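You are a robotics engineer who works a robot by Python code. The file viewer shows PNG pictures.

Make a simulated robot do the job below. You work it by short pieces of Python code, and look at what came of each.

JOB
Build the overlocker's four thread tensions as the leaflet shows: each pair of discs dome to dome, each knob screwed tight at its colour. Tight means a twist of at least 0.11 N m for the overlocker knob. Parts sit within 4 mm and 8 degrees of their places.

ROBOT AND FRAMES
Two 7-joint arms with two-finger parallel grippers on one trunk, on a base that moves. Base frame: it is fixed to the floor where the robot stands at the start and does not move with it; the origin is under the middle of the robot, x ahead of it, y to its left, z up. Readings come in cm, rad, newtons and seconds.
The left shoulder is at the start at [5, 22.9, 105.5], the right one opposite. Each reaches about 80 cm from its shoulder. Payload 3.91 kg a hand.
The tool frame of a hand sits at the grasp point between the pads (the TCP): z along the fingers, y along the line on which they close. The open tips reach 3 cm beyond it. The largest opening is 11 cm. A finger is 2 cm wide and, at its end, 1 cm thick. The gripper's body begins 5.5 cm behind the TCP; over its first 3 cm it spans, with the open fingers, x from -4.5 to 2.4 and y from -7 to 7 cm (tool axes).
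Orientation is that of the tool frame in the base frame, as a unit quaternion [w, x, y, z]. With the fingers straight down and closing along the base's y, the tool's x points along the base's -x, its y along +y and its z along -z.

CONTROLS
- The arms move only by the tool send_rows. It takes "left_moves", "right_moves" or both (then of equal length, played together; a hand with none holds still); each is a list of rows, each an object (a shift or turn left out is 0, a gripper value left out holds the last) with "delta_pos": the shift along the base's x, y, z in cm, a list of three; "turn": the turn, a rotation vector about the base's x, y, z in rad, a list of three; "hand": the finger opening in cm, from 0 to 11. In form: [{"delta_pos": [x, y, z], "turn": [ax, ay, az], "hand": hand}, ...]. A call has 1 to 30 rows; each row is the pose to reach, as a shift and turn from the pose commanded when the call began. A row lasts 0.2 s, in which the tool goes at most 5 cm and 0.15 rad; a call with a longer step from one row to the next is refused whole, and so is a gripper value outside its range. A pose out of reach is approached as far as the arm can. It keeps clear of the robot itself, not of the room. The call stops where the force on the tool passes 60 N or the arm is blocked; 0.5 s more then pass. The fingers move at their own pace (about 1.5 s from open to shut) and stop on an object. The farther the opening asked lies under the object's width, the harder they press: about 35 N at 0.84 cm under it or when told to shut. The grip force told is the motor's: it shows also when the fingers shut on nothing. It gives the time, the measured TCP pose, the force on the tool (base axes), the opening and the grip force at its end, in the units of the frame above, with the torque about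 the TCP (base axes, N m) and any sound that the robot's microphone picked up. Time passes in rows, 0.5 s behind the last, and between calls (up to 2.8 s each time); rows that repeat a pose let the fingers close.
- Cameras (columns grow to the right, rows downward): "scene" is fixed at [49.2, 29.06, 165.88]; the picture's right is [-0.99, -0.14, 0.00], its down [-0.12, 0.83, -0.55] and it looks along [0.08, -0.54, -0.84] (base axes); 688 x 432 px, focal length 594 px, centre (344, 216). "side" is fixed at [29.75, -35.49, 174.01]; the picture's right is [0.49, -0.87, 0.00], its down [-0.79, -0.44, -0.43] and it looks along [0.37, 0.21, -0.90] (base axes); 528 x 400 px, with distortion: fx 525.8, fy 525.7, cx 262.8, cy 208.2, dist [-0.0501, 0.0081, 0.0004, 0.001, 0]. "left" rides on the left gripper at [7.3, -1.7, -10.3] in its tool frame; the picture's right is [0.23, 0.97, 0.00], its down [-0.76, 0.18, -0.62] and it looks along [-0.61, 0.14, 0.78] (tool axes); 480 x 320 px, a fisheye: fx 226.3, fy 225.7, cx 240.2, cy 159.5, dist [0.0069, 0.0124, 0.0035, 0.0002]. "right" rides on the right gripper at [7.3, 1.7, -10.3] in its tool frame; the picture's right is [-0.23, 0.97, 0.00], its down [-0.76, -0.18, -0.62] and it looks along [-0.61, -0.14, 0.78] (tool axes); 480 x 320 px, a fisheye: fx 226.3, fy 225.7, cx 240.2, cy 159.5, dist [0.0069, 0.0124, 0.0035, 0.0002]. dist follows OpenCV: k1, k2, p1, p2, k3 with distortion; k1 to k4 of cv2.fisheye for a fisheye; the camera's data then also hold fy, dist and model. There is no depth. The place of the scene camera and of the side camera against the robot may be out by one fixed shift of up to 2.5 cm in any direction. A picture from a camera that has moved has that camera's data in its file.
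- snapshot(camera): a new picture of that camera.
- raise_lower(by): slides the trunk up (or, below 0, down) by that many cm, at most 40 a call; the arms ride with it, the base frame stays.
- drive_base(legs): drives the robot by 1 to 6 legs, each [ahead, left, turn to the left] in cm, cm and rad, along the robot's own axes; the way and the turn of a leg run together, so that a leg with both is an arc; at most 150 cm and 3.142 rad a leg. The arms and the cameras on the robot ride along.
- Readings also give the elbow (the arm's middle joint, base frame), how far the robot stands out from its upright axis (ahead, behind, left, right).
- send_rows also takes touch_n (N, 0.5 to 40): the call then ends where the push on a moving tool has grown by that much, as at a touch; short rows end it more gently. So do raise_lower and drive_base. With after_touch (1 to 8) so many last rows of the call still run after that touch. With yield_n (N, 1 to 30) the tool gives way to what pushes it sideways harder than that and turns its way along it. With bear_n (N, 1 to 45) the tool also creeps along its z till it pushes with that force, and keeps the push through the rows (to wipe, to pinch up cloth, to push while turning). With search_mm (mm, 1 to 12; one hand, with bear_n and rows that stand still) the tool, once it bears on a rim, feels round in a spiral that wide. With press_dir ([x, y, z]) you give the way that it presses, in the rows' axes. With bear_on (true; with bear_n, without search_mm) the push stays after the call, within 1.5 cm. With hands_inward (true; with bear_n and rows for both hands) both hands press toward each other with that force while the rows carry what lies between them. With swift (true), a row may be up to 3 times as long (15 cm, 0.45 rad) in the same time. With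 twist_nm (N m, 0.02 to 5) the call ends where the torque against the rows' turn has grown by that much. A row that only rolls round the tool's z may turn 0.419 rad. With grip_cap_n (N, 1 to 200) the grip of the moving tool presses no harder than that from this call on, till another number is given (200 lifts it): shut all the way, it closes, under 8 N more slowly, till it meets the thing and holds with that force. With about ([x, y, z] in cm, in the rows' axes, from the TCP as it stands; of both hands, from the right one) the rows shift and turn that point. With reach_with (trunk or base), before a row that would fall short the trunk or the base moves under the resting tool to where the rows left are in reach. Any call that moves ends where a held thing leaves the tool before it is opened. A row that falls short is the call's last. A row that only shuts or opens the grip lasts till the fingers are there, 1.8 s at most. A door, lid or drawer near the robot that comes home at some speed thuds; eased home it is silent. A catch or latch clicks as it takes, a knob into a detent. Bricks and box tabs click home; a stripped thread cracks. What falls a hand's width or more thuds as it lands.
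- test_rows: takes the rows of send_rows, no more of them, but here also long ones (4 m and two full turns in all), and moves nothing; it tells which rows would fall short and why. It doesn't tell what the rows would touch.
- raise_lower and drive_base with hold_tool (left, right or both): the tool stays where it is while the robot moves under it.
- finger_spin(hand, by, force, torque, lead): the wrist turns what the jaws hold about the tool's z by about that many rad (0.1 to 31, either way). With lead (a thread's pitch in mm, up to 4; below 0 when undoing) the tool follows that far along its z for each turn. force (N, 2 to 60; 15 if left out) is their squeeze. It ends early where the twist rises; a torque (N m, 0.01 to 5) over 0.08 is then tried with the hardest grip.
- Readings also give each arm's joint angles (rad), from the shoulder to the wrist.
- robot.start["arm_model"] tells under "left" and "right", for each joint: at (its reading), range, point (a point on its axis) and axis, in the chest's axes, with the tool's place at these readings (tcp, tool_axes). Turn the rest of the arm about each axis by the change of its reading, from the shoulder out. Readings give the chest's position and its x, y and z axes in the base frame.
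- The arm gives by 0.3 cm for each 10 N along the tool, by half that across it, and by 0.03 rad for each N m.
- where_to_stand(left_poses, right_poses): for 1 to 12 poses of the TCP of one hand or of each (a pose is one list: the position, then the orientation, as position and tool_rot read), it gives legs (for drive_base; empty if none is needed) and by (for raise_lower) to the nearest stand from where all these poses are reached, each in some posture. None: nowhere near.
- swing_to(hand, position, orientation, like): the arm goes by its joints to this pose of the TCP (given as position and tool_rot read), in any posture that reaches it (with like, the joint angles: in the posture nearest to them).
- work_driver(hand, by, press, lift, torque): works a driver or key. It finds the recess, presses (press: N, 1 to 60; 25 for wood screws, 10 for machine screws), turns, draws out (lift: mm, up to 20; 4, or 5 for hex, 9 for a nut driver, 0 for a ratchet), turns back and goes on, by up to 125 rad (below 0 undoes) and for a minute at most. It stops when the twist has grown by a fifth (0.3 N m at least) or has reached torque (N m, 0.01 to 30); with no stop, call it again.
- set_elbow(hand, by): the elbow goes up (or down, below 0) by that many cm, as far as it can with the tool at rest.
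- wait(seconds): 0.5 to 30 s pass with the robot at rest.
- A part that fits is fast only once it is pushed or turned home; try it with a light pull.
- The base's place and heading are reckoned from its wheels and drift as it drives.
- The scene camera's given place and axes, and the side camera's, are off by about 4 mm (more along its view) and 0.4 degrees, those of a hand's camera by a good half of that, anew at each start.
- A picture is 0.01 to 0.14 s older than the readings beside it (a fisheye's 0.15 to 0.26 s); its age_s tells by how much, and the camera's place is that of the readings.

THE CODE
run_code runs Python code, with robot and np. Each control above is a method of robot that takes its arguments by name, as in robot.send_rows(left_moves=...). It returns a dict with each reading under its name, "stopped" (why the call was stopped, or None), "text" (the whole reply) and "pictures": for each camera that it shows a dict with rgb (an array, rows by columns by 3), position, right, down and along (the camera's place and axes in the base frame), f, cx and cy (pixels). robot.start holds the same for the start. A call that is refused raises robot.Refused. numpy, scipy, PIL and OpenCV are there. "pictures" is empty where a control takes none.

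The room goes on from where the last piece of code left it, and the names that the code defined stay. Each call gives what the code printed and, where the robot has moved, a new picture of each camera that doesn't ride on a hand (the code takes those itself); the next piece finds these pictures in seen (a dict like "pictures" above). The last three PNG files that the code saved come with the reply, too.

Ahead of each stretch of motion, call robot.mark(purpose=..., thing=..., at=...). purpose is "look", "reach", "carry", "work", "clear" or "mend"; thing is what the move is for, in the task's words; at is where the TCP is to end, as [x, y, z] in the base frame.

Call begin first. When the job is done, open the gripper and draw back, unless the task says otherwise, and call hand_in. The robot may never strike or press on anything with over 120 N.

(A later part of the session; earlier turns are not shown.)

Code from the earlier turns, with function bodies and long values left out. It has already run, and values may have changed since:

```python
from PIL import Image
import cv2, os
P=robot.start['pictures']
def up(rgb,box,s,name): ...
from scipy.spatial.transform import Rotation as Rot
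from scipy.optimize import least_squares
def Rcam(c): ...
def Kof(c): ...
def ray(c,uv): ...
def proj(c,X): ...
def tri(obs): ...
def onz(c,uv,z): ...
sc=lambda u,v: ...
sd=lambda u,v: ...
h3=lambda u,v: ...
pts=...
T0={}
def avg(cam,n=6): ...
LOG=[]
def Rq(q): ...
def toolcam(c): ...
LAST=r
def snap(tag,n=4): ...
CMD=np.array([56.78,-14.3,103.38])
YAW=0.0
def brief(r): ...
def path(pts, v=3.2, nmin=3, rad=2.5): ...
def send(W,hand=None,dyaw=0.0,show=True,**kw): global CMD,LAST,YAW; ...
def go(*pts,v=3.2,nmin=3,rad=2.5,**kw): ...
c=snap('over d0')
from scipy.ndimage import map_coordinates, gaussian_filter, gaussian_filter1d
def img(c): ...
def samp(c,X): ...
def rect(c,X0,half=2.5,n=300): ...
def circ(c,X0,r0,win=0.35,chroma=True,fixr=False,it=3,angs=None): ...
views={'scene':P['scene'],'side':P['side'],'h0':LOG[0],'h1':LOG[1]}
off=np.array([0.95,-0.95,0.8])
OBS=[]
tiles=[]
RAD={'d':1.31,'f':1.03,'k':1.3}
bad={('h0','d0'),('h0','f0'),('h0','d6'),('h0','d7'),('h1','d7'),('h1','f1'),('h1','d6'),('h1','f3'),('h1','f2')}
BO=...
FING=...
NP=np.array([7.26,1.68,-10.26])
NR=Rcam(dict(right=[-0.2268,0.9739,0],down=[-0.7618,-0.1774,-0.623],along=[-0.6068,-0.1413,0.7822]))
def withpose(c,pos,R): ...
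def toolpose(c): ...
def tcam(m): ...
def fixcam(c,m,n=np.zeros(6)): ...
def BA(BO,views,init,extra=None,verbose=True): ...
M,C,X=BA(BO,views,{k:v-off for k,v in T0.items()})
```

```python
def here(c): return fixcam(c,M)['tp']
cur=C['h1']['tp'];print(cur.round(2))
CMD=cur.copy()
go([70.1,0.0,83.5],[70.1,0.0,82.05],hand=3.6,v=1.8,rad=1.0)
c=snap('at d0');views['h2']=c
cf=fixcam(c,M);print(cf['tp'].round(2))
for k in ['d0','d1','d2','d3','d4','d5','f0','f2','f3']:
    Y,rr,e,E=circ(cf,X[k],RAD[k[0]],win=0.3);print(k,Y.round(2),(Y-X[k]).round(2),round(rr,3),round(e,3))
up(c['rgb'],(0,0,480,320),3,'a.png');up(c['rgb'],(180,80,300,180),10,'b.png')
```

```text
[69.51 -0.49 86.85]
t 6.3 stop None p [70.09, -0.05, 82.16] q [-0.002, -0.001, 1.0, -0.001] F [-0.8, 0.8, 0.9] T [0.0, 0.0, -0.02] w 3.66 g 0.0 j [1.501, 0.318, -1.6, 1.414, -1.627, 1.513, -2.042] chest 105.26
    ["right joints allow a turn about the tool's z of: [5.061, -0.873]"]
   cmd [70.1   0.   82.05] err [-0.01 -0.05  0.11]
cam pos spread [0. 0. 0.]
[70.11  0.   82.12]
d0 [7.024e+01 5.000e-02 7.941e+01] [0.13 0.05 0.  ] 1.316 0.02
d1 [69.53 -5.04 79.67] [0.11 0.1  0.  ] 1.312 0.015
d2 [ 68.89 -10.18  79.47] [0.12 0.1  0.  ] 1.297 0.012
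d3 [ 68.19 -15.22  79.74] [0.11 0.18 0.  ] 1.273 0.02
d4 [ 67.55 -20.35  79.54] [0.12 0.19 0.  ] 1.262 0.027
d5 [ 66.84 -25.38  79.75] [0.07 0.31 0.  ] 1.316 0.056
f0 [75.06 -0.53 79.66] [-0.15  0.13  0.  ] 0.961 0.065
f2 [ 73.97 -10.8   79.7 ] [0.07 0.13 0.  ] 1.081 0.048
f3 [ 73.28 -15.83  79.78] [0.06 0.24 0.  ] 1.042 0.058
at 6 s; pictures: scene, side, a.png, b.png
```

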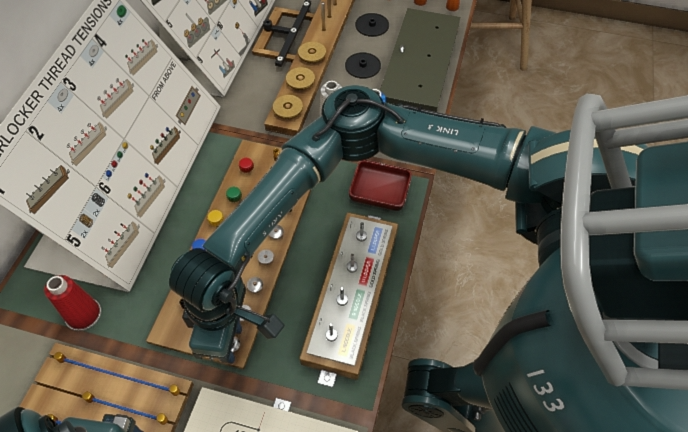

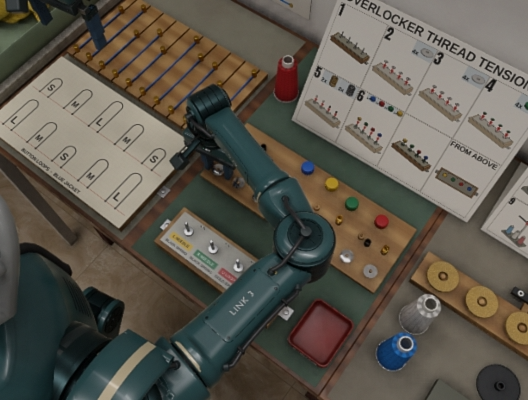

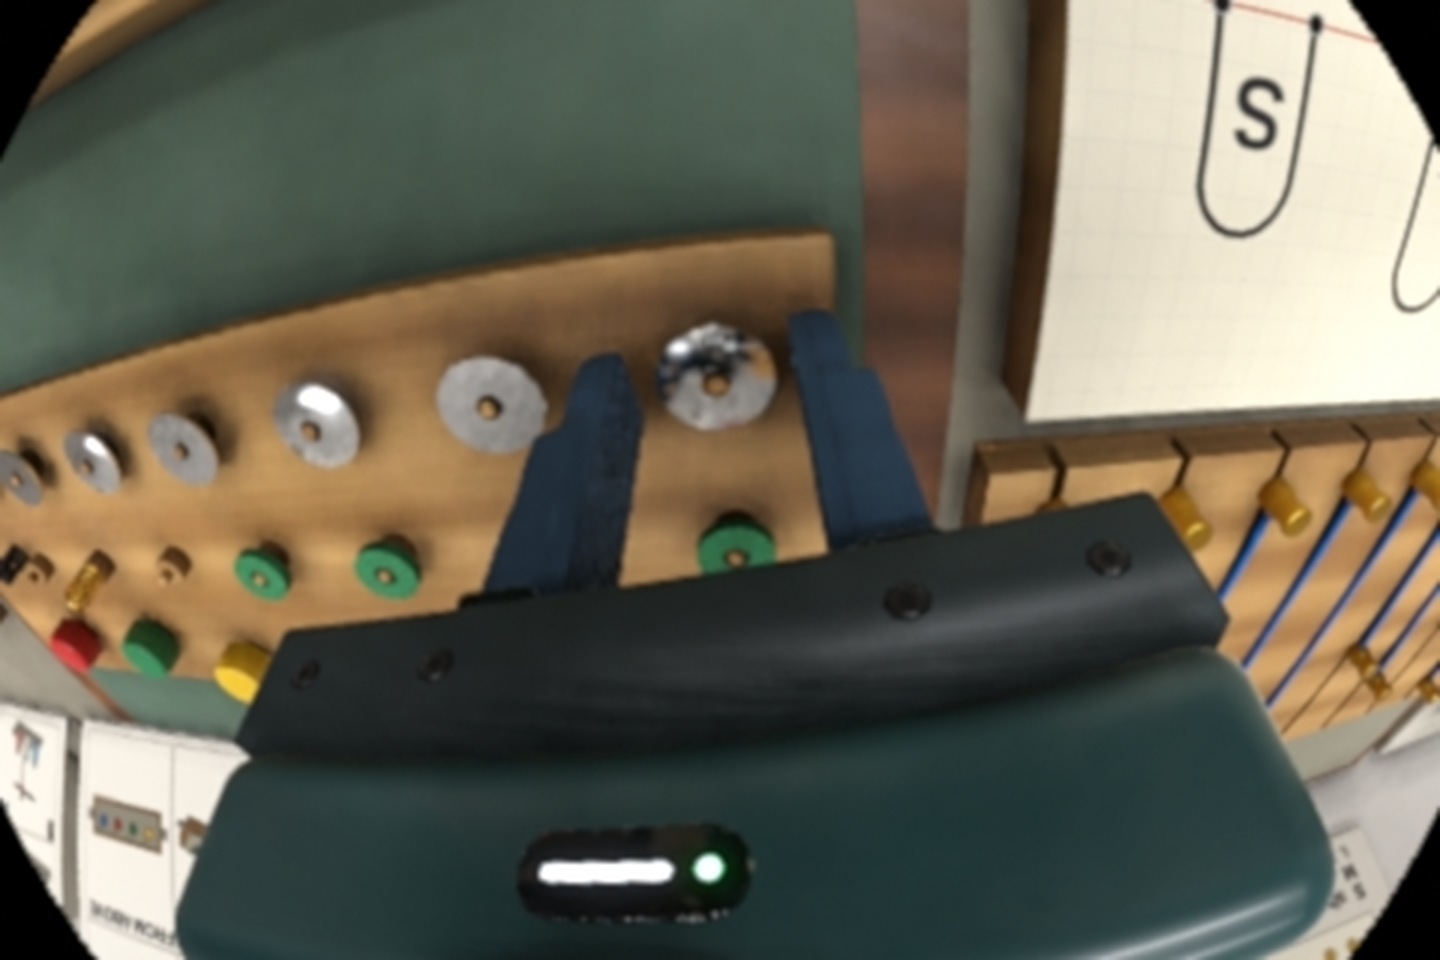

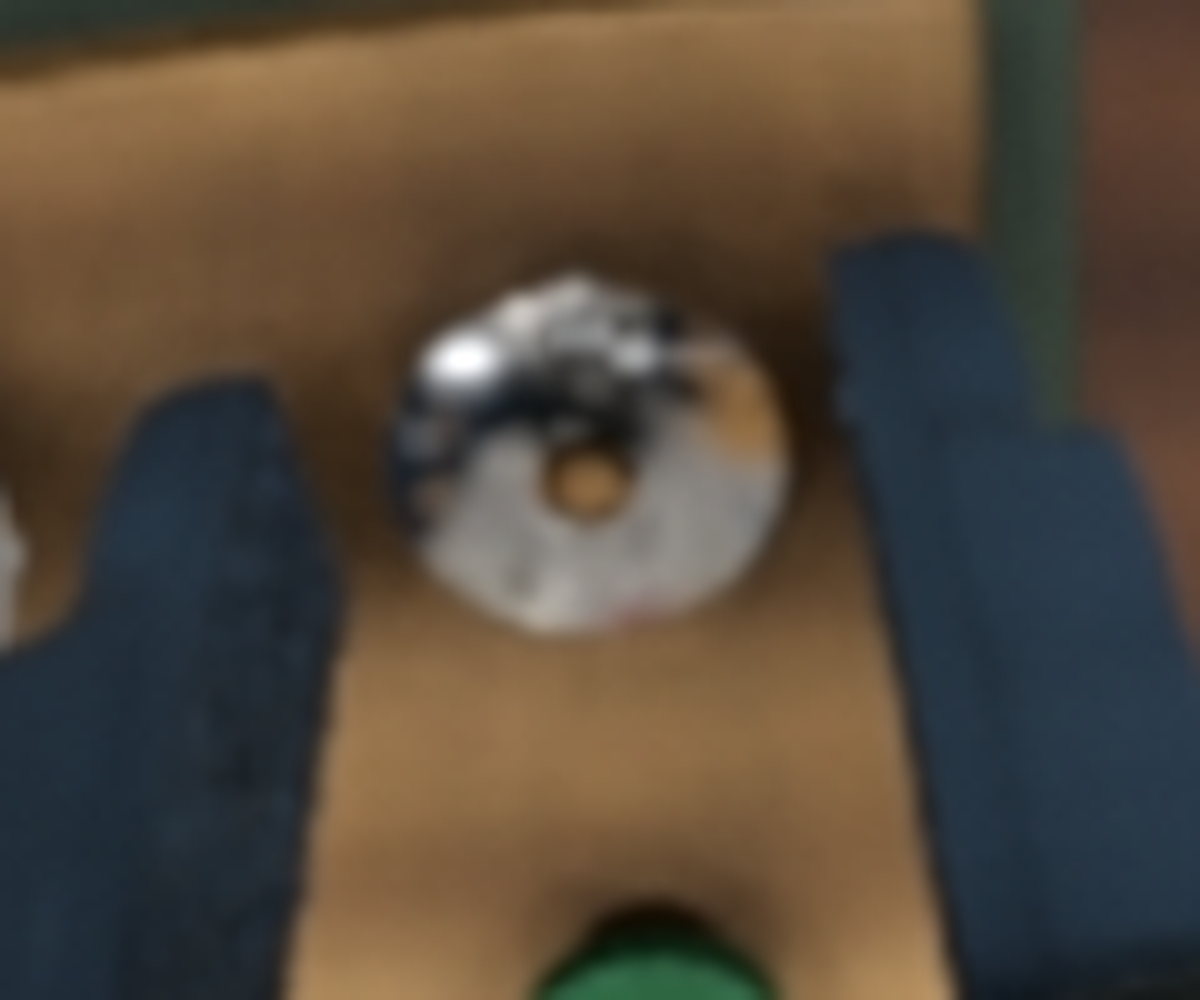

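```python
def addobs(vn,keys,sig=0.2,win=0.3):
    cf=fixcam(views[vn],M)
    for k in keys:
        Y,rr,e,E=circ(cf,X[k],RAD[k[0]],win=win);BO.append((vn,k,proj(cf,Y)[0],sig))
addobs('h2',['d0','d1','d2','d3','d4','f2'])
FING+= [(3.64,1,1,(180+82.8-.5,80+25.5-.5)),(3.64,-1,1,(180+27.2-.5,80+37.8-.5)),(3.64,-1,-1,(180+34.8-.5,80+58.5-.5))]
M,C,X=BA(BO,views,X)
for v in ['h0','h1','h2']: print(v,C[v]['tp'].round(2),fixcam(views[v],M)['tp'].round(2))
print('d0 in tool',(C['h2']['tR'].T@(X['d0']-C['h2']['tp'])).round(2))
```

```text
mount [-0.1597  0.1829  0.0876 -0.0011 -0.0005 -0.0005] +- [0.047 0.039 0.105 0.002 0.002 0.002] finger 0.88 2.98 shift [-0.37  1.28 -0.5 ] rms 0.56
bd0 [83.65  1.01 78.23] [0.17 0.1  0.29]
bd1 [67.74  3.16 78.58] [0.11 0.07 0.27]
bd2 [ 62.52 -38.4   78.47] [0.14 0.16 0.29]
bd3 [ 78.2  -40.46  78.51] [0.19 0.19 0.32]
d0 [7.027e+01 1.000e-02 7.935e+01] [0.08 0.04 0.15]
d1 [69.58 -5.14 79.58] [0.07 0.05 0.13]
d2 [ 68.92 -10.31  79.4 ] [0.07 0.05 0.13]
d3 [ 68.23 -15.44  79.64] [0.07 0.06 0.12]
d4 [ 67.57 -20.61  79.45] [0.07 0.07 0.13]
d5 [ 66.91 -25.77  79.66] [0.08 0.08 0.14]
d6 [ 66.24 -30.95  79.45] [0.09 0.1  0.17]
d7 [ 65.58 -36.09  79.69] [0.1  0.11 0.18]
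f0 [75.39 -0.65 79.59] [0.09 0.04 0.15]
f1 [74.73 -5.81 79.62] [0.09 0.05 0.15]
f2 [ 74.07 -10.97  79.62] [0.08 0.06 0.13]
f3 [ 73.38 -16.12  79.7 ] [0.09 0.07 0.14]
pB [ 52.94 -20.66  81.35] [0.08 0.09 0.2 ]
pG [54.5  -8.69 81.35] [0.07 0.07 0.19]
pR [ 53.73 -14.68  81.33] [0.08 0.08 0.21]
pY [55.27 -2.75 81.35] [0.07 0.07 0.19]
pl0 [58.54  0.32 80.78] [0.1  0.09 0.23]
pl1 [51.26  1.24 80.87] [0.09 0.09 0.22]
pl2 [ 48.15 -23.5   81.01] [0.09 0.11 0.25]
pl3 [ 55.36 -24.42  80.88] [0.1  0.12 0.26]
h0 [ 56.74 -14.28 103.41] [ 56.76 -14.29 103.41]
h1 [69.62 -0.47 86.83] [69.48 -0.48 86.85]
h2 [ 7.009e+01 -2.000e-02  8.214e+01] [70.11  0.   82.12]
d0 in tool [-0.19  0.03  2.78]
at 6 s; pictures: none, as the robot has not moved
```

```python
CMD=C['h2']['tp'].copy()
t=np.array([70.25,0.01,81.94])
send([t,t,t,t],hand=[3.3,2.8,2.2,2.2])
c=snap('grip d0');up(c['rgb'],(180,80,300,180),10,'b.png')
```

```text
t 7.5 stop None p [70.25, 0.04, 82.0] q [-0.001, -0.002, 1.0, 0.0] F [-1.6, 0.4, 2.0] T [0.05, 0.03, -0.01] w 2.55 g 12.5 j [1.497, 0.314, -1.602, 1.405, -1.628, 1.508, -2.051] chest 105.26
    ['right_mean force: [-0.79, -0.07, 1.72]', "right joints allow a turn about the tool's z of: [5.061, -0.873]"]
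   cmd [7.025e+01 1.000e-02 8.194e+01] err [0.   0.03 0.06]
cam pos spread [0. 0. 0.]
at 8 s; pictures: scene, side, b.png
```

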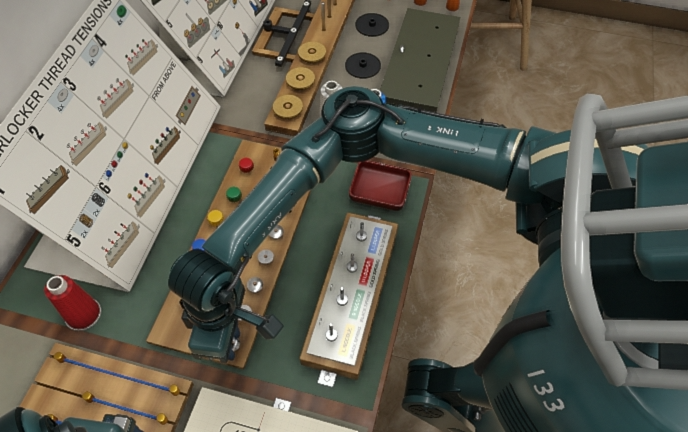

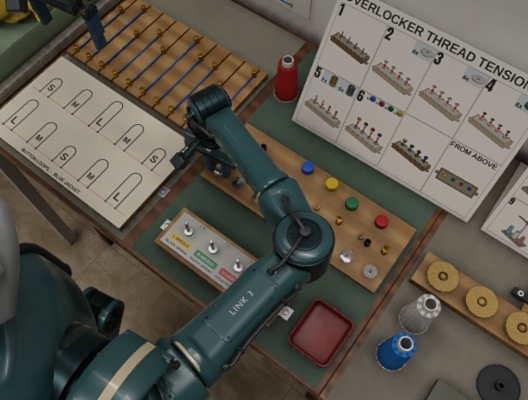

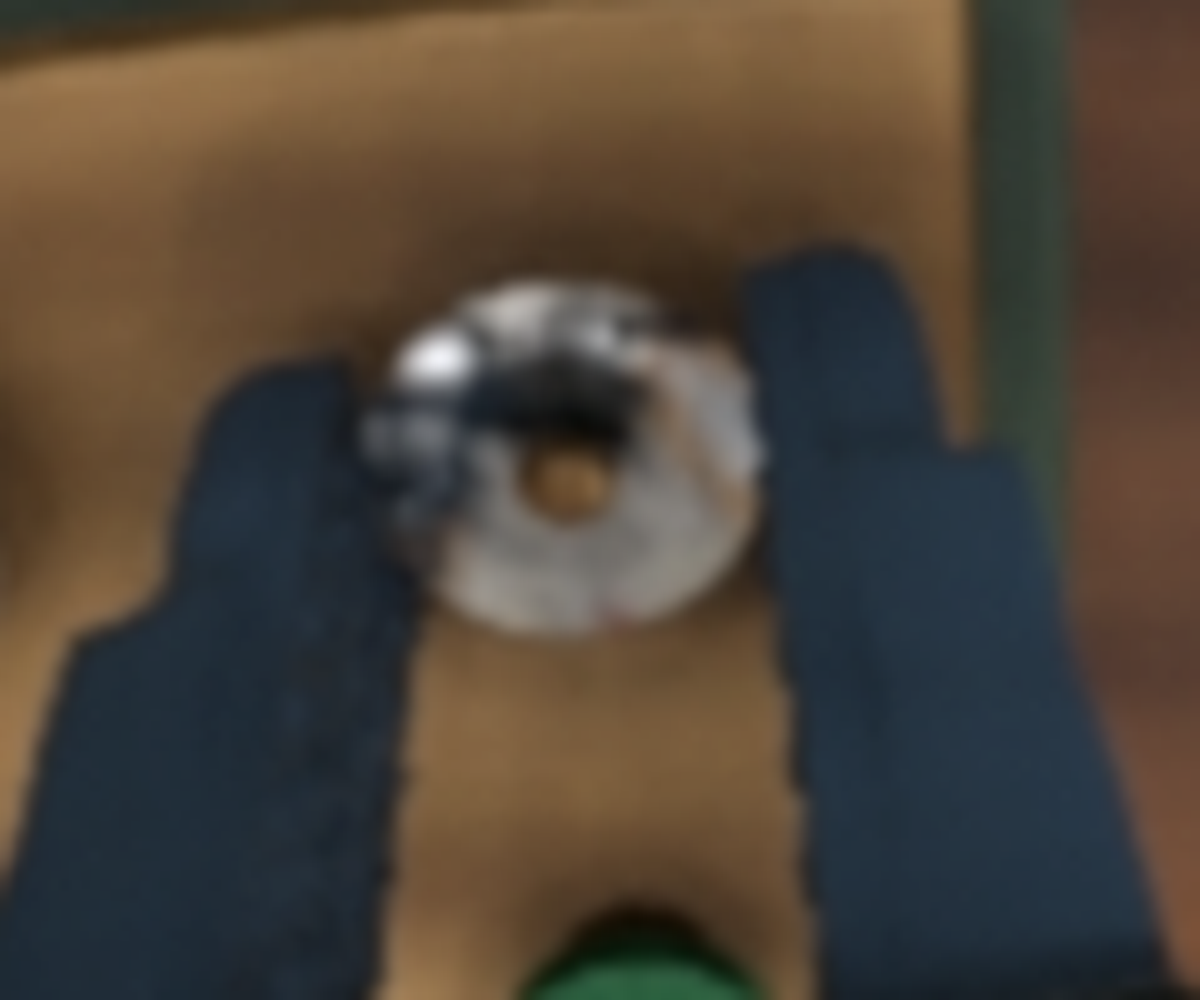

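```python
robot.mark(purpose='carry',thing='lower disc (dome up)',at=[55.27,-2.75,84.1])
go([70.25,0.01,87.5],[62,-1.5,91.8],[55.27,-2.75,91.5],v=3.5,rad=3)
c=snap('over pY high');views['h3']=c
up(c['rgb'],(0,0,480,320),3,'a.png');up(c['rgb'],(180,50,300,150),10,'b.png');up(c['rgb'],(40,60,200,160),8,'c.png')
```

```text
t 9.9 stop None p [55.43, -2.68, 91.58] q [-0.001, -0.001, 1.0, -0.001] F [0.3, -0.3, -0.2] T [-0.01, -0.01, -0.02] w 2.55 g 11.7 j [1.653, 0.548, -1.482, 2.07, -1.445, 1.655, -1.613] chest 105.54
    ["right joints allow a turn about the tool's z of: [5.236, -1.396]"]
   cmd [55.27 -2.75 91.5 ] err [0.16 0.07 0.08]
cam pos spread [0. 0. 0.]
at 10 s; pictures: scene, side, a.png, b.png, c.png
```

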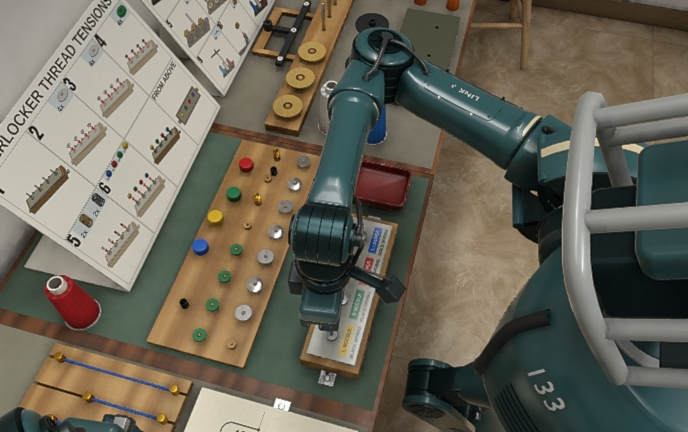

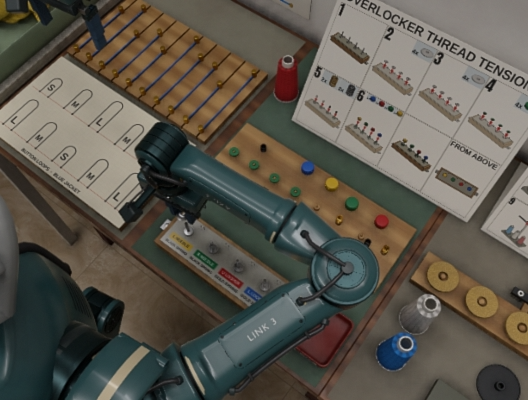

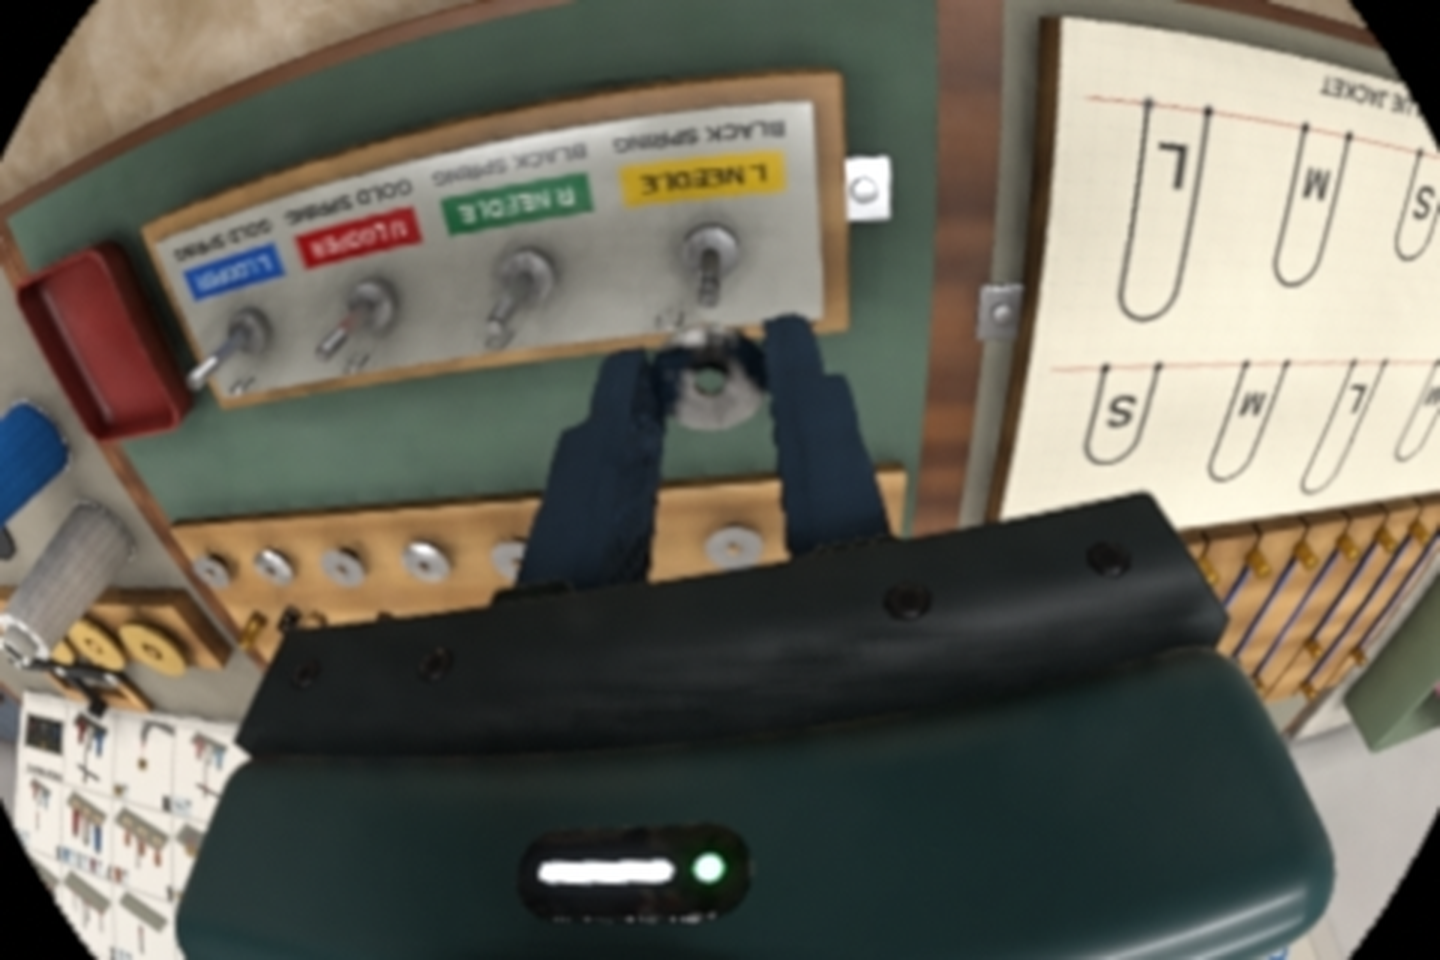

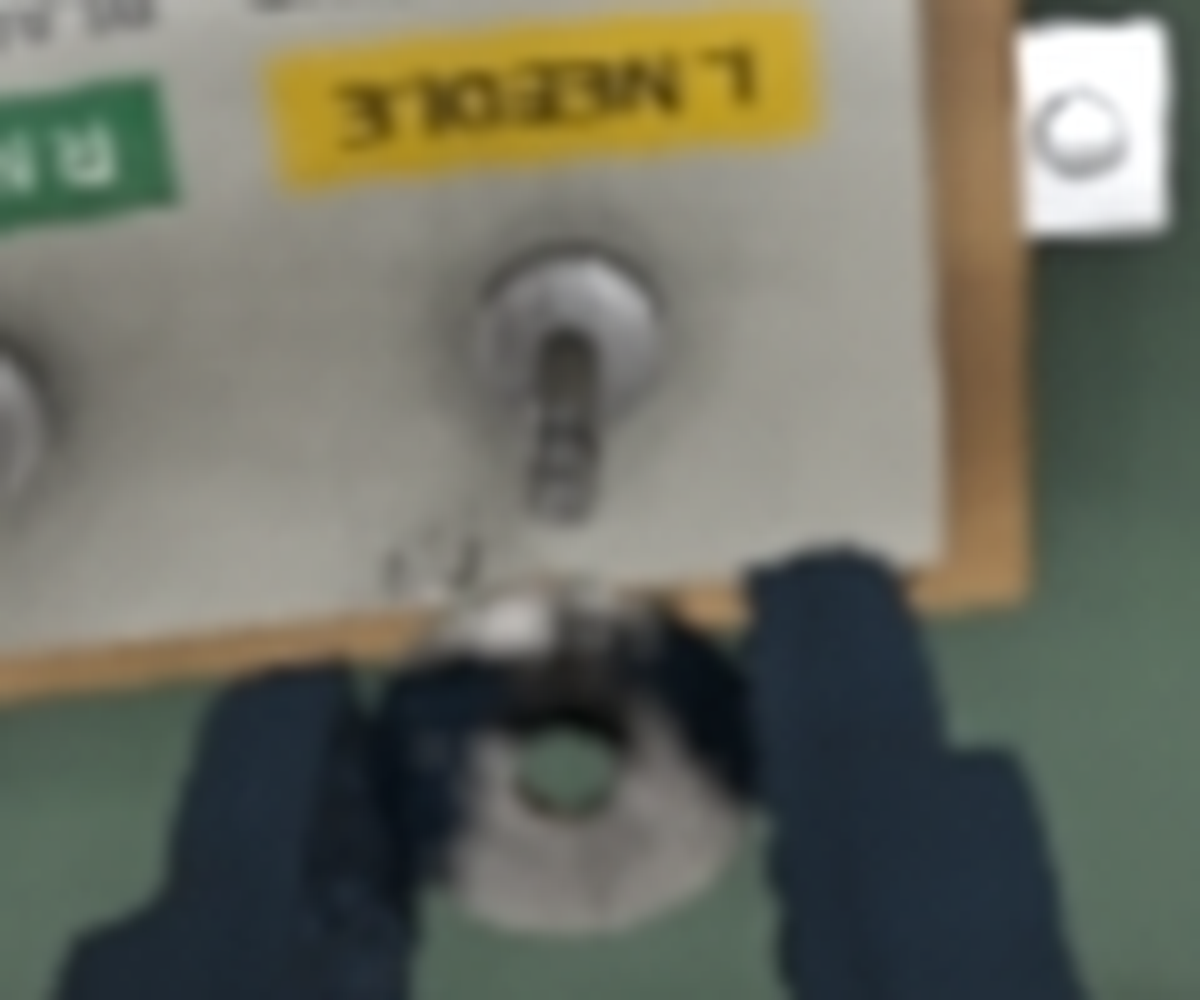

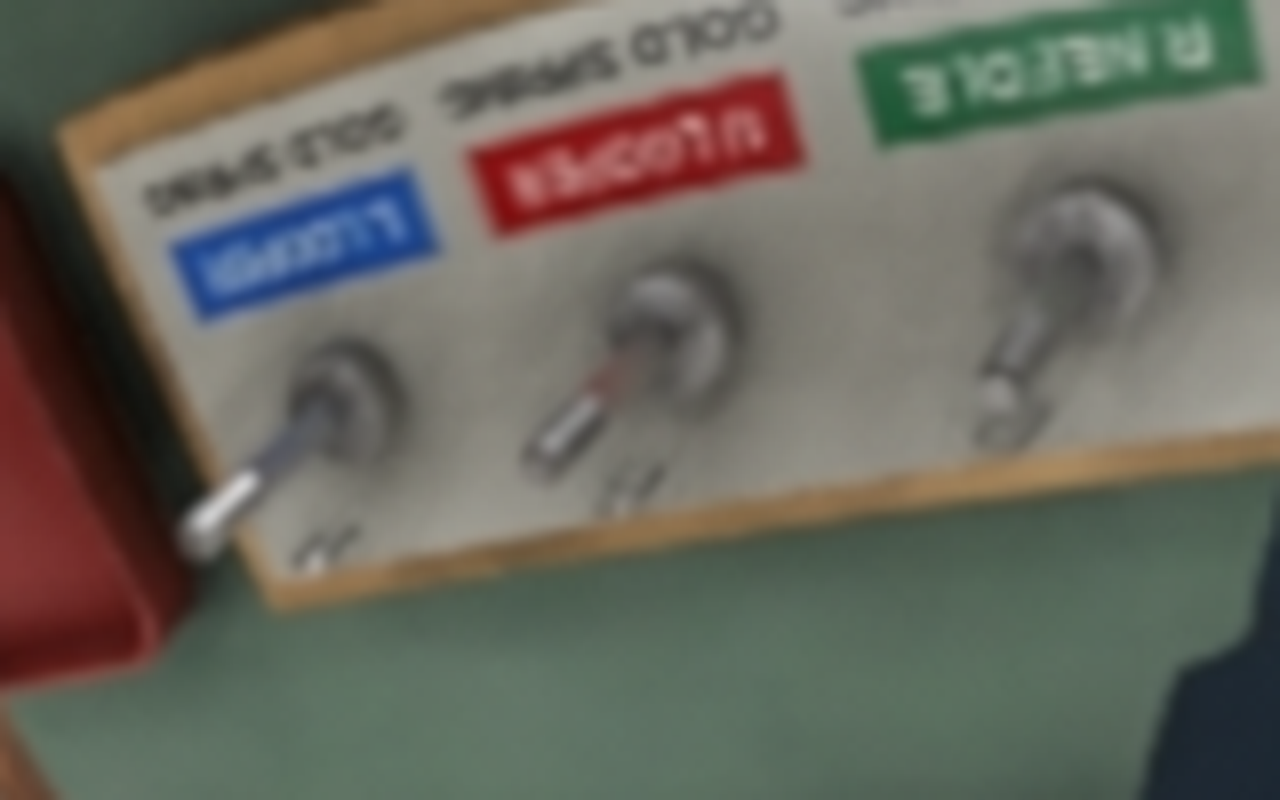

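```python
ang=np.arctan2(X['pY'][0]-X['pB'][0],X['pY'][1]-X['pB'][1]);print(np.degrees(ang))
EU=np.array([np.cos(ang),-np.sin(ang),0]);EV=np.array([np.sin(ang),np.cos(ang),0]);PO=(X['pY']+X['pB']+X['pG']+X['pR'])/4
def plate(c,z,s=50,u=(-6,4.5),v=(-14,14)):
    A,B=np.meshgrid(np.arange(u[0],u[1],1/s),np.arange(v[0],v[1],1/s),indexing='ij')
    G=PO+A[...,None]*EU+B[...,None]*EV;G[...,2]=z;return samp(c,G)
ims=[plate(cv,80.88,40) for cv in [fixcam(views['h3'],M),C['h0'],C['scene']]]
Image.fromarray(np.clip(np.vstack(ims),0,255).astype(np.uint8)).save('a.png')
```

```text
7.412752301955837
at 10 s; pictures: a.png
```

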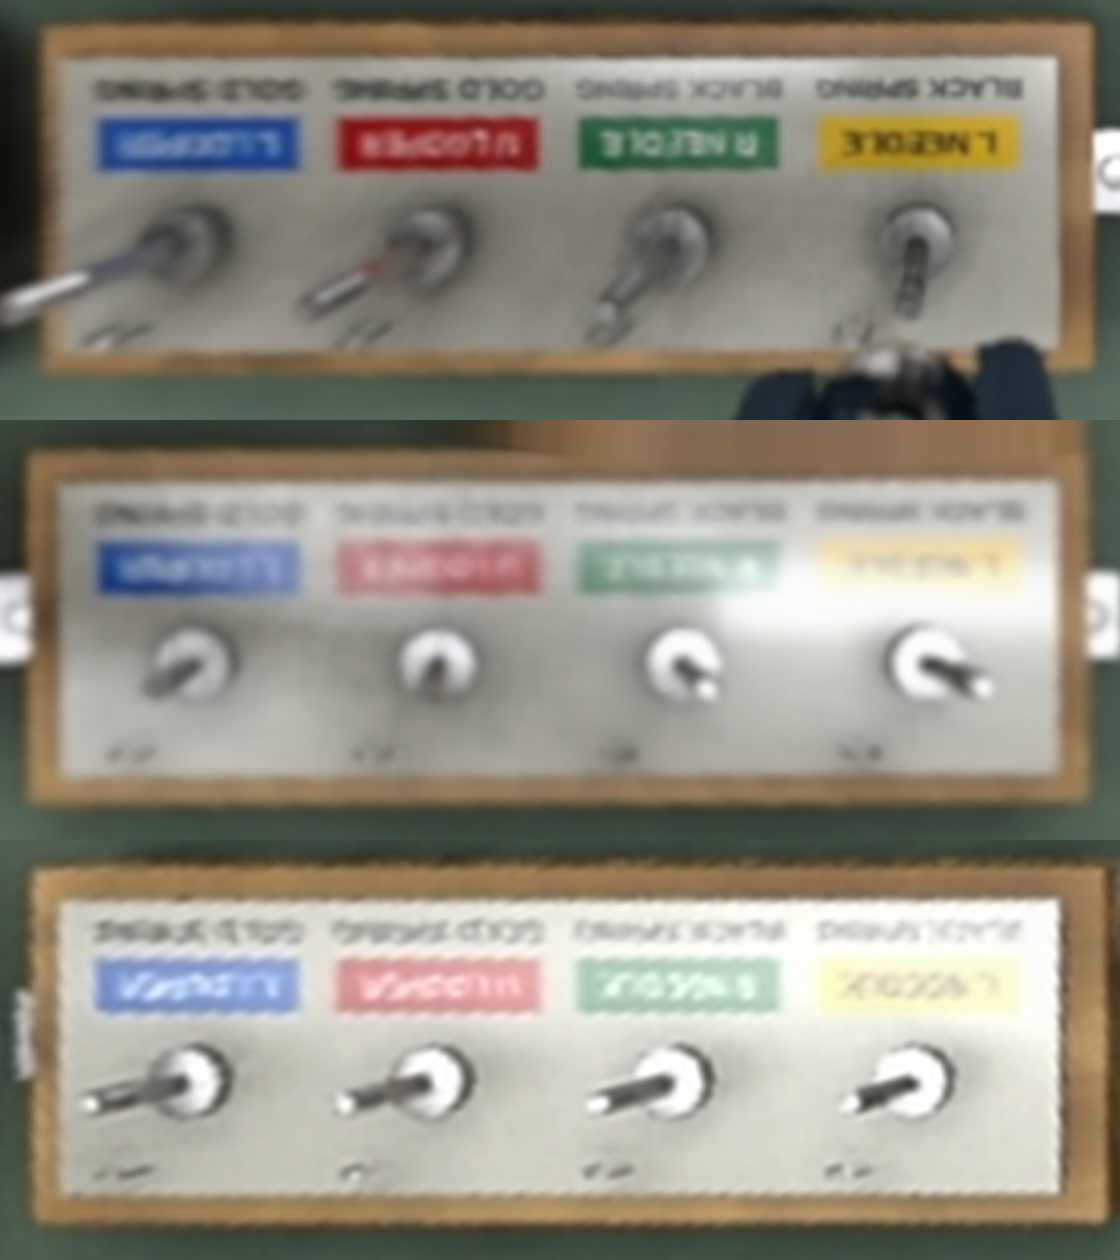

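```python
PL=np.array([PO[0],PO[1],80.88,ang,-2.38,0.66,2.52,0.48,4.3])  # x,y,z,ang,label u,half u,half v,boss h,tip h
PV=dict(B=-9,R=-3,G=3,Y=9)
def ppt(PL,u,v,h=0):
    a=PL[3];u=np.asarray(u,float);v=np.asarray(v,float)
    return np.stack([PL[0]+u*np.cos(a)+v*np.sin(a),PL[1]-u*np.sin(a)+v*np.cos(a),PL[2]+h+0*u+0*v],-1)
def platepts(PL):
    D={}
    for k,v in PV.items():
        D['p'+k]=ppt(PL,0,v,PL[7]);D['t'+k]=ppt(PL,0,v,PL[8])
        for i,(su,sv) in enumerate([(-1,-1),(-1,1),(1,1),(1,-1)]): D['L%s%d'%(k,i)]=ppt(PL,PL[4]+su*PL[5],v+sv*PL[6])
    return D
def edge(c,fn,ts,win=0.3):
    ss=np.linspace(-win,win,61);V=samp(c,fn(ts[:,None]+0*ss,ss+0*ts[:,None]));V=V-V.mean(-1,keepdims=True)
    g=np.linalg.norm(gaussian_filter1d(V,4,axis=1,order=1,mode='nearest'),axis=-1)
    g=np.clip(g-0.5*g.max(1,keepdims=True),0,None);e=(g*ss).sum(1)/g.sum(1);return e
def labels(c,keys='BRGY'):
    out={}
    for k in keys:
        v0=PV[k];u0,hu,hv=PL[4:7];du=dv=0
        for it in range(2):
            tv=np.linspace(-hv+.35,hv-.35,30);tu=np.linspace(-hu+.3,hu-.3,8);Ls={}
            for s in(-1,1):
                e=edge(c,lambda t,q:ppt(PL,u0+du+s*hu+q,v0+dv+t),tv,0.27);Ls['u',s]=np.polyfit(tv,e,1)
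                Ls['v',s]=np.median(edge(c,lambda t,q:ppt(PL,u0+du+t,v0+dv+s*hv+q),tu,0.33))
            if it==0: du=(Ls['u',1][1]+Ls['u',-1][1])/2;dv=(Ls['v',1]+Ls['v',-1])/2
        for i,(su,sv) in enumerate([(-1,-1),(-1,1),(1,1),(1,-1)]):
            out['L%s%d'%(k,i)]=proj(c,ppt(PL,u0+du+su*hu+np.polyval(Ls['u',su],sv*hv),v0+dv+sv*hv+Ls['v',sv]))[0]
    return out
def spot(c,uv,r=2):
    I=img(c).mean(-1);g=np.linspace(-r,r,41);A,B=np.meshgrid(g,g)
    for _ in range(3):
        V=map_coordinates(I,[uv[1]+B,uv[0]+A],order=3);w=np.clip(V-(V.max()*0.6+np.median(V)*0.4),0,None)*(np.hypot(A,B)<r);uv=uv+np.array([(w*A).sum(),(w*B).sum()])/w.sum()
    return uv
C['h3']=fixcam(views['h3'],M)
for v in ['scene','side','h0','h3']:
    for k,uv in labels(C[v]).items(): BO.append((v,k,uv,0.25))
def rp(px,py): 
    G=PO+(py/40-6)*EU+(px/40-14)*EV;G[2]=80.88;return G
for k,px,py in [('tB',93,263),('tR',345,263),('tG',598,263),('tY',851,264)]: BO.append(('scene',k,spot(C['scene'],proj(C['scene'],rp(px,py))[0],1.5),0.3))
for k,px,py in [('tG',707,268),('tY',983,266)]: BO.append(('h0',k,spot(C['h0'],proj(C['h0'],rp(px,py))[0]),0.3))
for k in 'BRGY': BO.append(('side','t'+k,np.array(sd(*pts['t'+k][1])),0.5))
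BO+=[('h3','tY',np.array([180+56.1-.5,50+49.3-.5]),0.5),('h3','pY',np.array([180+56.9-.5,50+34.2-.5]),0.4),
     ('h3','tG',np.array([40+1000/8-.5,60+418/8-.5]),0.6),('h3','tR',np.array([40+545/8-.5,60+457/8-.5]),0.6),('h3','tB',np.array([40+200/8-.5,60+538/8-.5]),0.6)]
addobs('h3',['d1','d4','d5','d6'],sig=0.3)
def BA(BO,views,init,verbose=True):
    pk=set(platepts(PL));keys=sorted({k for _,k,_,_ in BO}-pk);hv=sorted({v for v,_,_,_ in BO if v[0]=='h'});n0=32
    def unpack(x):
        m=x[:6];fa,fz=x[6:8];C={}
        for i,v in enumerate(['scene','side']):
            e=x[8+6*i:14+6*i];C[v]=withpose(views[v],views[v]['position']+x[20:23]+e[:3],Rcam(views[v])@Rot.from_rotvec(e[3:]).as_matrix().T)
        for i,v in enumerate(hv): C[v]=fixcam(views[v],m,x[n0+6*i:n0+6+6*i])
        X=dict(zip(keys,x[n0+6*len(hv):].reshape(-1,3)));X.update(platepts(x[23:32]));return m,fa,fz,C,X
    byv={v:[o for o in BO if o[0]==v] for v in ['scene','side']+hv}
    def res(x):
        m,fa,fz,C,X=unpack(x);R=[]
        for v,os_ in byv.items():
            R.append(((proj(C[v],[X[o[1]] for o in os_])-np.array([o[2] for o in os_]))/np.array([o[3] for o in os_])[:,None]).ravel())
        t=tcam(m);R.append(((proj(t,[[sx*fa,sy*w/2,fz] for w,sy,sx,_ in FING])-np.array([f[3] for f in FING]))/0.5).ravel())
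        R+= [m[:3]/0.2,m[3:]/0.004,[(fa-.9)/.1,(fz-3)/.1],x[8:11]/.4,x[11:14]/.006,x[14:17]/.4,x[17:20]/.006,x[20:23]/3]
        for g in (['d0','d2','d4','d6'],['d1','d3','d5','d7'],['f0','f1','f2','f3']):
            z=np.array([X[k][2] for k in g]);R.append((z-z.mean())/0.02)
        for i in range(len(hv)): R+=[x[n0+6*i:n0+3+6*i]/.04,x[n0+3+6*i:n0+6+6*i]/.001]
        return np.concatenate(R)
    x0=np.r_[M,.9,3,np.zeros(12),-.4,1.3,-.5,PL,np.zeros(6*len(hv)),np.concatenate([init[k] for k in keys])]
    s=least_squares(res,x0,loss='soft_l1',x_scale='jac',max_nfev=25);m,fa,fz,C,X=unpack(s.x)
    sd_=np.sqrt(np.diag(np.linalg.pinv(s.jac.T@s.jac)))
    if verbose:
        print('mount',m.round(4),'+-',sd_[:6].round(3),'finger',round(fa,2),round(fz,2),'rms',np.sqrt(np.mean(s.fun**2)).round(2));print('PL',s.x[23:32].round(3),sd_[23:32].round(3))
        print({k:X[k].round(2).tolist() for k in X if k[0] in 'dfpt' or k[:2]=='bd'})
        for v in hv: print(v,C[v]['tp'].round(2),(C[v]['tp']-fixcam(views[v],m)['tp']).round(2))
    return m,C,X,s.x[23:32]
np.set_printoptions(suppress=True,linewidth=200)
M,C,X,PL=BA(BO,views,X)
for o in BO:
    if o[1][0] in 'pt' and o[1][1] in 'BRGY': print(o[0],o[1],(proj(C[o[0]],X[o[1]])[0]-o[2]).round(2),end='; ')
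def overlay(c,circles,box,s=10,name='a.png',lines=()):
    im=np.array(Image.fromarray(c['rgb']).crop(box).resize(((box[2]-box[0])*s,(box[3]-box[1])*s),Image.BICUBIC))
    th=np.linspace(0,2*np.pi,90)
    for cen,r_,col in circles:
        uv=(proj(c,np.array(cen)+r_*np.c_[np.cos(th),np.sin(th),0*th])+.5-box[:2])*s
        cv2.polylines(im,[(uv*16).astype(np.int32)],True,col,1,cv2.LINE_AA,4)
    for L_,col in lines:
        uv=(proj(c,L_)+.5-box[:2])*s;cv2.polylines(im,[(uv*16).astype(np.int32)],False,col,1,cv2.LINE_AA,4)
    if name: Image.fromarray(im).save(name)
    return im
cf=C['h3'];dc=cf['tp']+cf['tR']@[0,0,2.62]
overlay(cf,[(X['pY'],0.9,(255,0,0)),(X['pY'],0.3,(255,0,0)),(X['tY'],0.3,(255,0,0)),(dc,1.3,(0,255,255)),(dc+[0,0,.3],.35,(255,255,0)),(dc+[0,0,-.1],.35,(255,0,255))],(205,68,270,150),14)
```

```text
mount [-0.136   0.1528  0.0942 -0.0028 -0.0022 -0.0014] +- [0.049 0.03  0.106 0.001 0.003 0.002] finger 0.88 2.98 rms 0.68
PL [ 54.119 -11.716  80.89    0.126  -2.373   0.678   2.523   0.373   4.218] [0.06  0.038 0.119 0.002 0.018 0.005 0.006 0.061 0.048]
{'bd0': [83.56, 1.04, 78.33], 'bd1': [67.7, 3.15, 78.61], 'bd2': [62.57, -38.38, 78.39], 'bd3': [78.24, -40.41, 78.49], 'd0': [70.22, 0.02, 79.41], 'd1': [69.54, -5.12, 79.61], 'd2': [68.9, -10.29, 79.4], 'd3': [68.22, -15.43, 79.62], 'd4': [67.57, -20.6, 79.41], 'd5': [66.92, -25.75, 79.62], 'd6': [66.27, -30.92, 79.4], 'd7': [65.62, -36.07, 79.61], 'f0': [75.33, -0.63, 79.64], 'f1': [74.69, -5.79, 79.65], 'f2': [74.03, -10.94, 79.64], 'f3': [73.39, -16.1, 79.65], 'pl0': [58.51, 0.31, 80.77], 'pl1': [51.24, 1.22, 80.85], 'pl2': [48.16, -23.51, 80.9], 'pl3': [55.37, -24.43, 80.77], 'pB': [52.99, -20.64, 81.26], 'tB': [52.99, -20.64, 85.11], 'pR': [53.74, -14.69, 81.26], 'tR': [53.74, -14.69, 85.11], 'pG':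 [54.5, -8.74, 81.26], 'tG': [54.5, -8.74, 85.11], 'pY': [55.25, -2.79, 81.26], 'tY': [55.25, -2.79, 85.11]}
h0 [ 56.69 -14.3  103.37] [-0.07 -0.01 -0.05]
h1 [69.59 -0.47 86.83] [ 0.11  0.01 -0.02]
h2 [70.07 -0.02 82.14] [-0.05 -0.02  0.02]
h3 [55.42 -2.67 91.61] [0.04 0.02 0.07]
scene pY [0.25 0.05]; side pY [0.41 0.01]; scene pG [ 0.15 -0.05]; side pG [ 0.32 -0.21]; scene pR [ 0.09 -0.06]; side pR [ 0.46 -0.26]; scene pB [-0.11  0.07]; side pB [ 0.04 -0.33]; h0 pB [0.36 0.27]; h0 pR [ 0.1  -0.18]; h0 pG [-0.48  0.07]; h0 pY [-0.3   0.01]; scene tB [-0.14  0.14]; scene tR [0.05 0.01]; scene tG [ 0.02 -0.  ]; scene tY [-0.08 -0.01]; h0 tG [-0.34 -0.29]; h0 tY [-0.43 -0.16]; side tB [-0.03  0.47]; side tR [0.21 0.33]; side tG [-0.04  0.22]; side tY [-0.4   0.12]; h3 tY [-0.04  0.78]; h3 pY [-0.12  0.02]; h3 tG [-0.14 -3.5 ]; h3 tR [-0.81  1.52]; h3 tB [-0.48  0.47];
at 10 s; pictures: a.png
```

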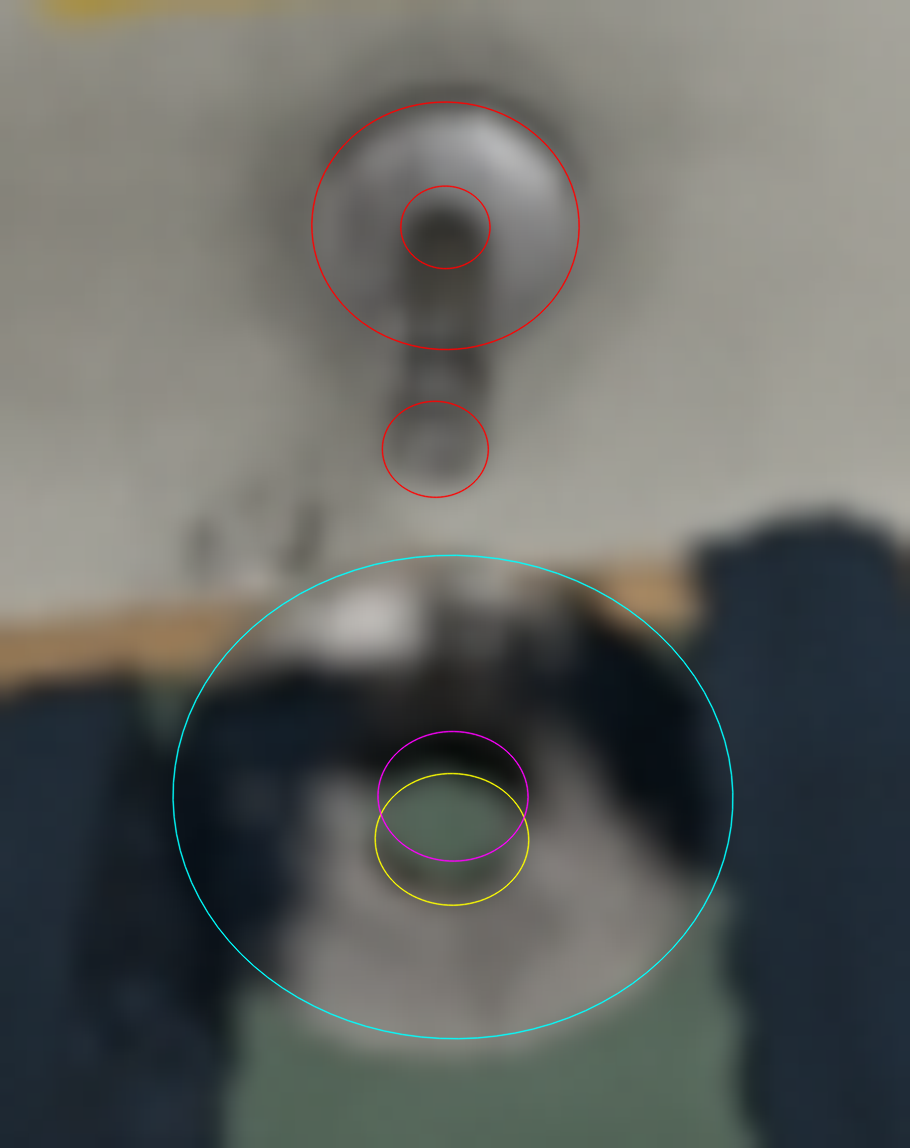

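```python
def locate(c,keys='BRGY',parts=(),show=True):
    cf=fixcam(c,M);ob={}
    if keys: ob.update(labels(cf,keys))
    for k in parts:
        Y,rr,e,E=circ(cf,X[k],RAD[k[0]],win=0.3);ob[k]=proj(cf,Y)[0]
    ks=list(ob);U=np.array([ob[k] for k in ks]);W=np.array([X[k] for k in ks])
    f=lambda n:np.r_[((proj(fixcam(c,M,n),W)-U)/0.25).ravel(),n[:3]/0.05,n[3:]/0.001]
    s=least_squares(f,np.zeros(6),loss='soft_l1');o=fixcam(c,M,s.x);o['ob']=ob
    if show: print('located',o['tp'].round(3),'corr',s.x.round(4),'rms',np.sqrt(np.mean(s.fun**2)).round(2))
    return o
CMD=C['h3']['tp'].copy()
go([55.2,-2.77,88.35],v=2)
c=snap('over pY low');views['h4']=c;cf=locate(c,'RGY')
dc=cf['tp']+cf['tR']@[0,0,2.59]
print(circ(cf,dc,1.31,win=0.25,fixr=True)[0]-cf['tp'])
overlay(cf,[(X['pY'],0.9,(255,0,0)),(X['pY'],0.3,(255,0,0)),(X['tY'],0.3,(255,0,0)),(dc,1.3,(0,255,255)),(dc+[0,0,.3],.35,(255,255,0)),(dc+[0,0,-.1],.35,(255,0,255))],(205,68,270,150),14);
```

```text
t 10.9 stop None p [55.0, -2.83, 88.19] q [-0.002, -0.001, 1.0, -0.001] F [-0.6, -0.3, 0.0] T [0.03, 0.02, -0.01] w 2.55 g 13.1 j [1.59, 0.557, -1.532, 2.096, -1.529, 1.607, -1.602] chest 105.54
    ["right joints allow a turn about the tool's z of: [4.538, -1.396]"]
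   cmd [55.2  -2.77 88.35] err [-0.2  -0.06 -0.16]
cam pos spread [0. 0. 0.]
located [55.012 -2.828 88.459] corr [-0.0345  0.0155  0.2492 -0.0002  0.0001  0.0001] rms 1.37
[ 0.06384388 -0.08977534 -2.58999371]
at 11 s; pictures: scene, side, a.png
```

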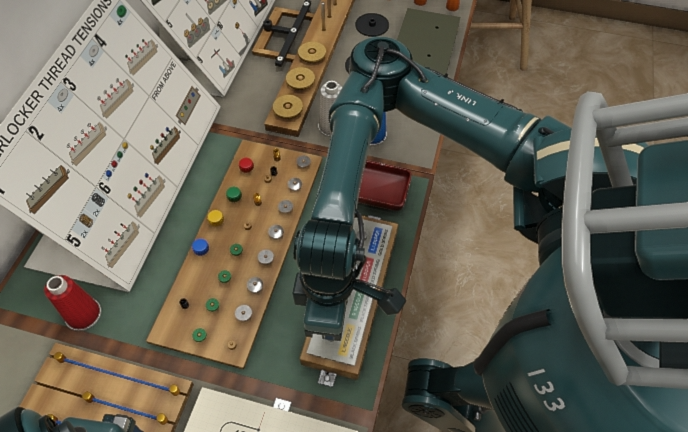

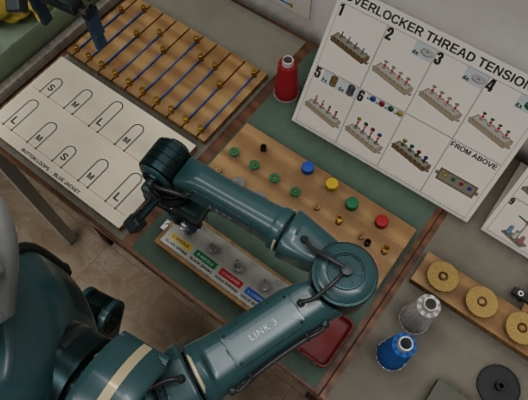

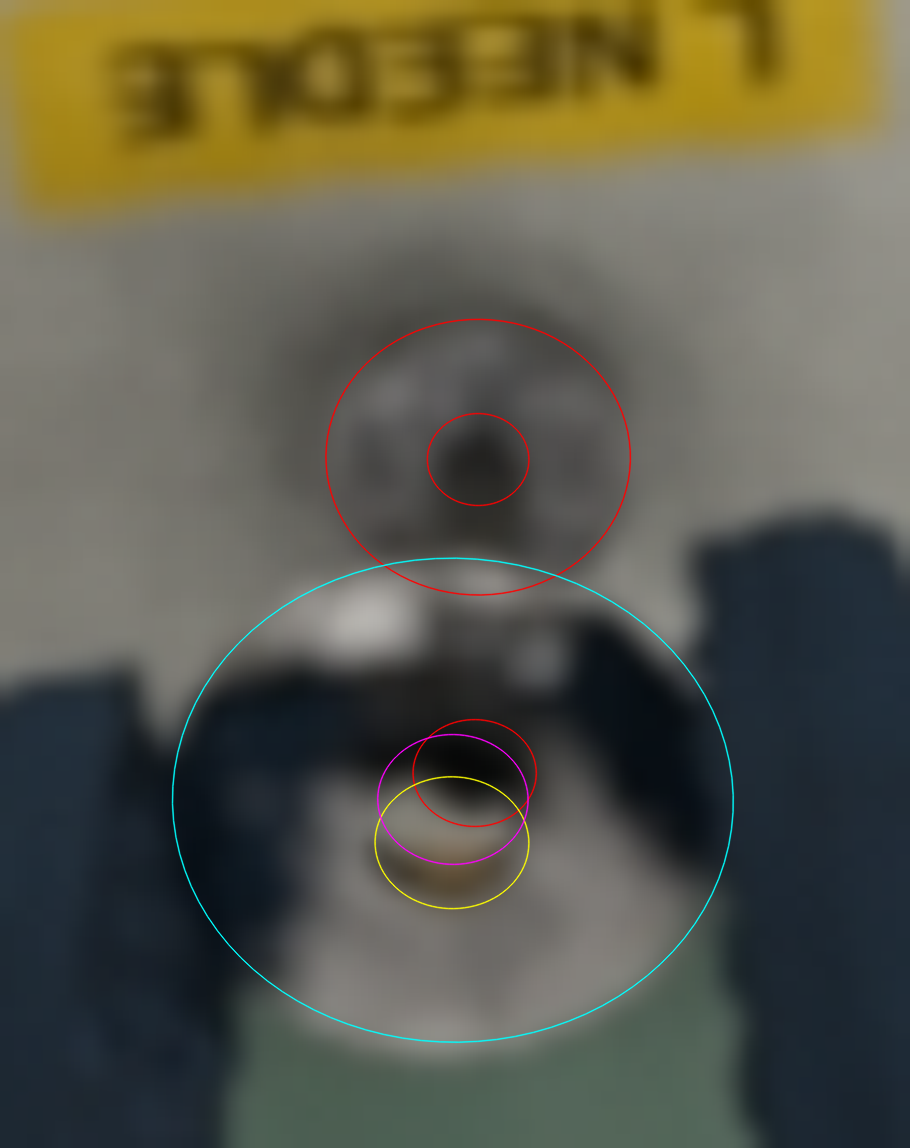

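```python
c2=snap('over pY low again');print(c2['age_s'],c['age_s'],c2['position'],c['position'],np.abs(c2['f32']-c['f32']).mean())
cf2=locate(c2,'RGY');cf3=locate(c2,'BRGY');cf3=locate(c2,'Y')
ims=[plate(cv,PL[2],40) for cv in [fixcam(views['h3'],M),fixcam(c,M),fixcam(c2,M)]]
Image.fromarray(np.clip(np.vstack(ims),0,255).astype(np.uint8)).save('a.png')
```

```text
cam pos spread [0. 0. 0.]
0.196 0.196 [47.85 -1.17 98.5 ] [47.85 -1.17 98.5 ] 2.9969862196180554
located [55.012 -2.827 88.458] corr [-0.0346  0.0159  0.2486 -0.0002  0.0001  0.0001] rms 1.36
located [55.016 -2.826 88.45 ] corr [-0.0306  0.0168  0.2405 -0.0003  0.0001  0.0005] rms 1.21
located [55.012 -2.839 88.445] corr [-0.0346  0.0035  0.2356 -0.      0.0001  0.    ] rms 1.43
at 11 s; pictures: a.png
```

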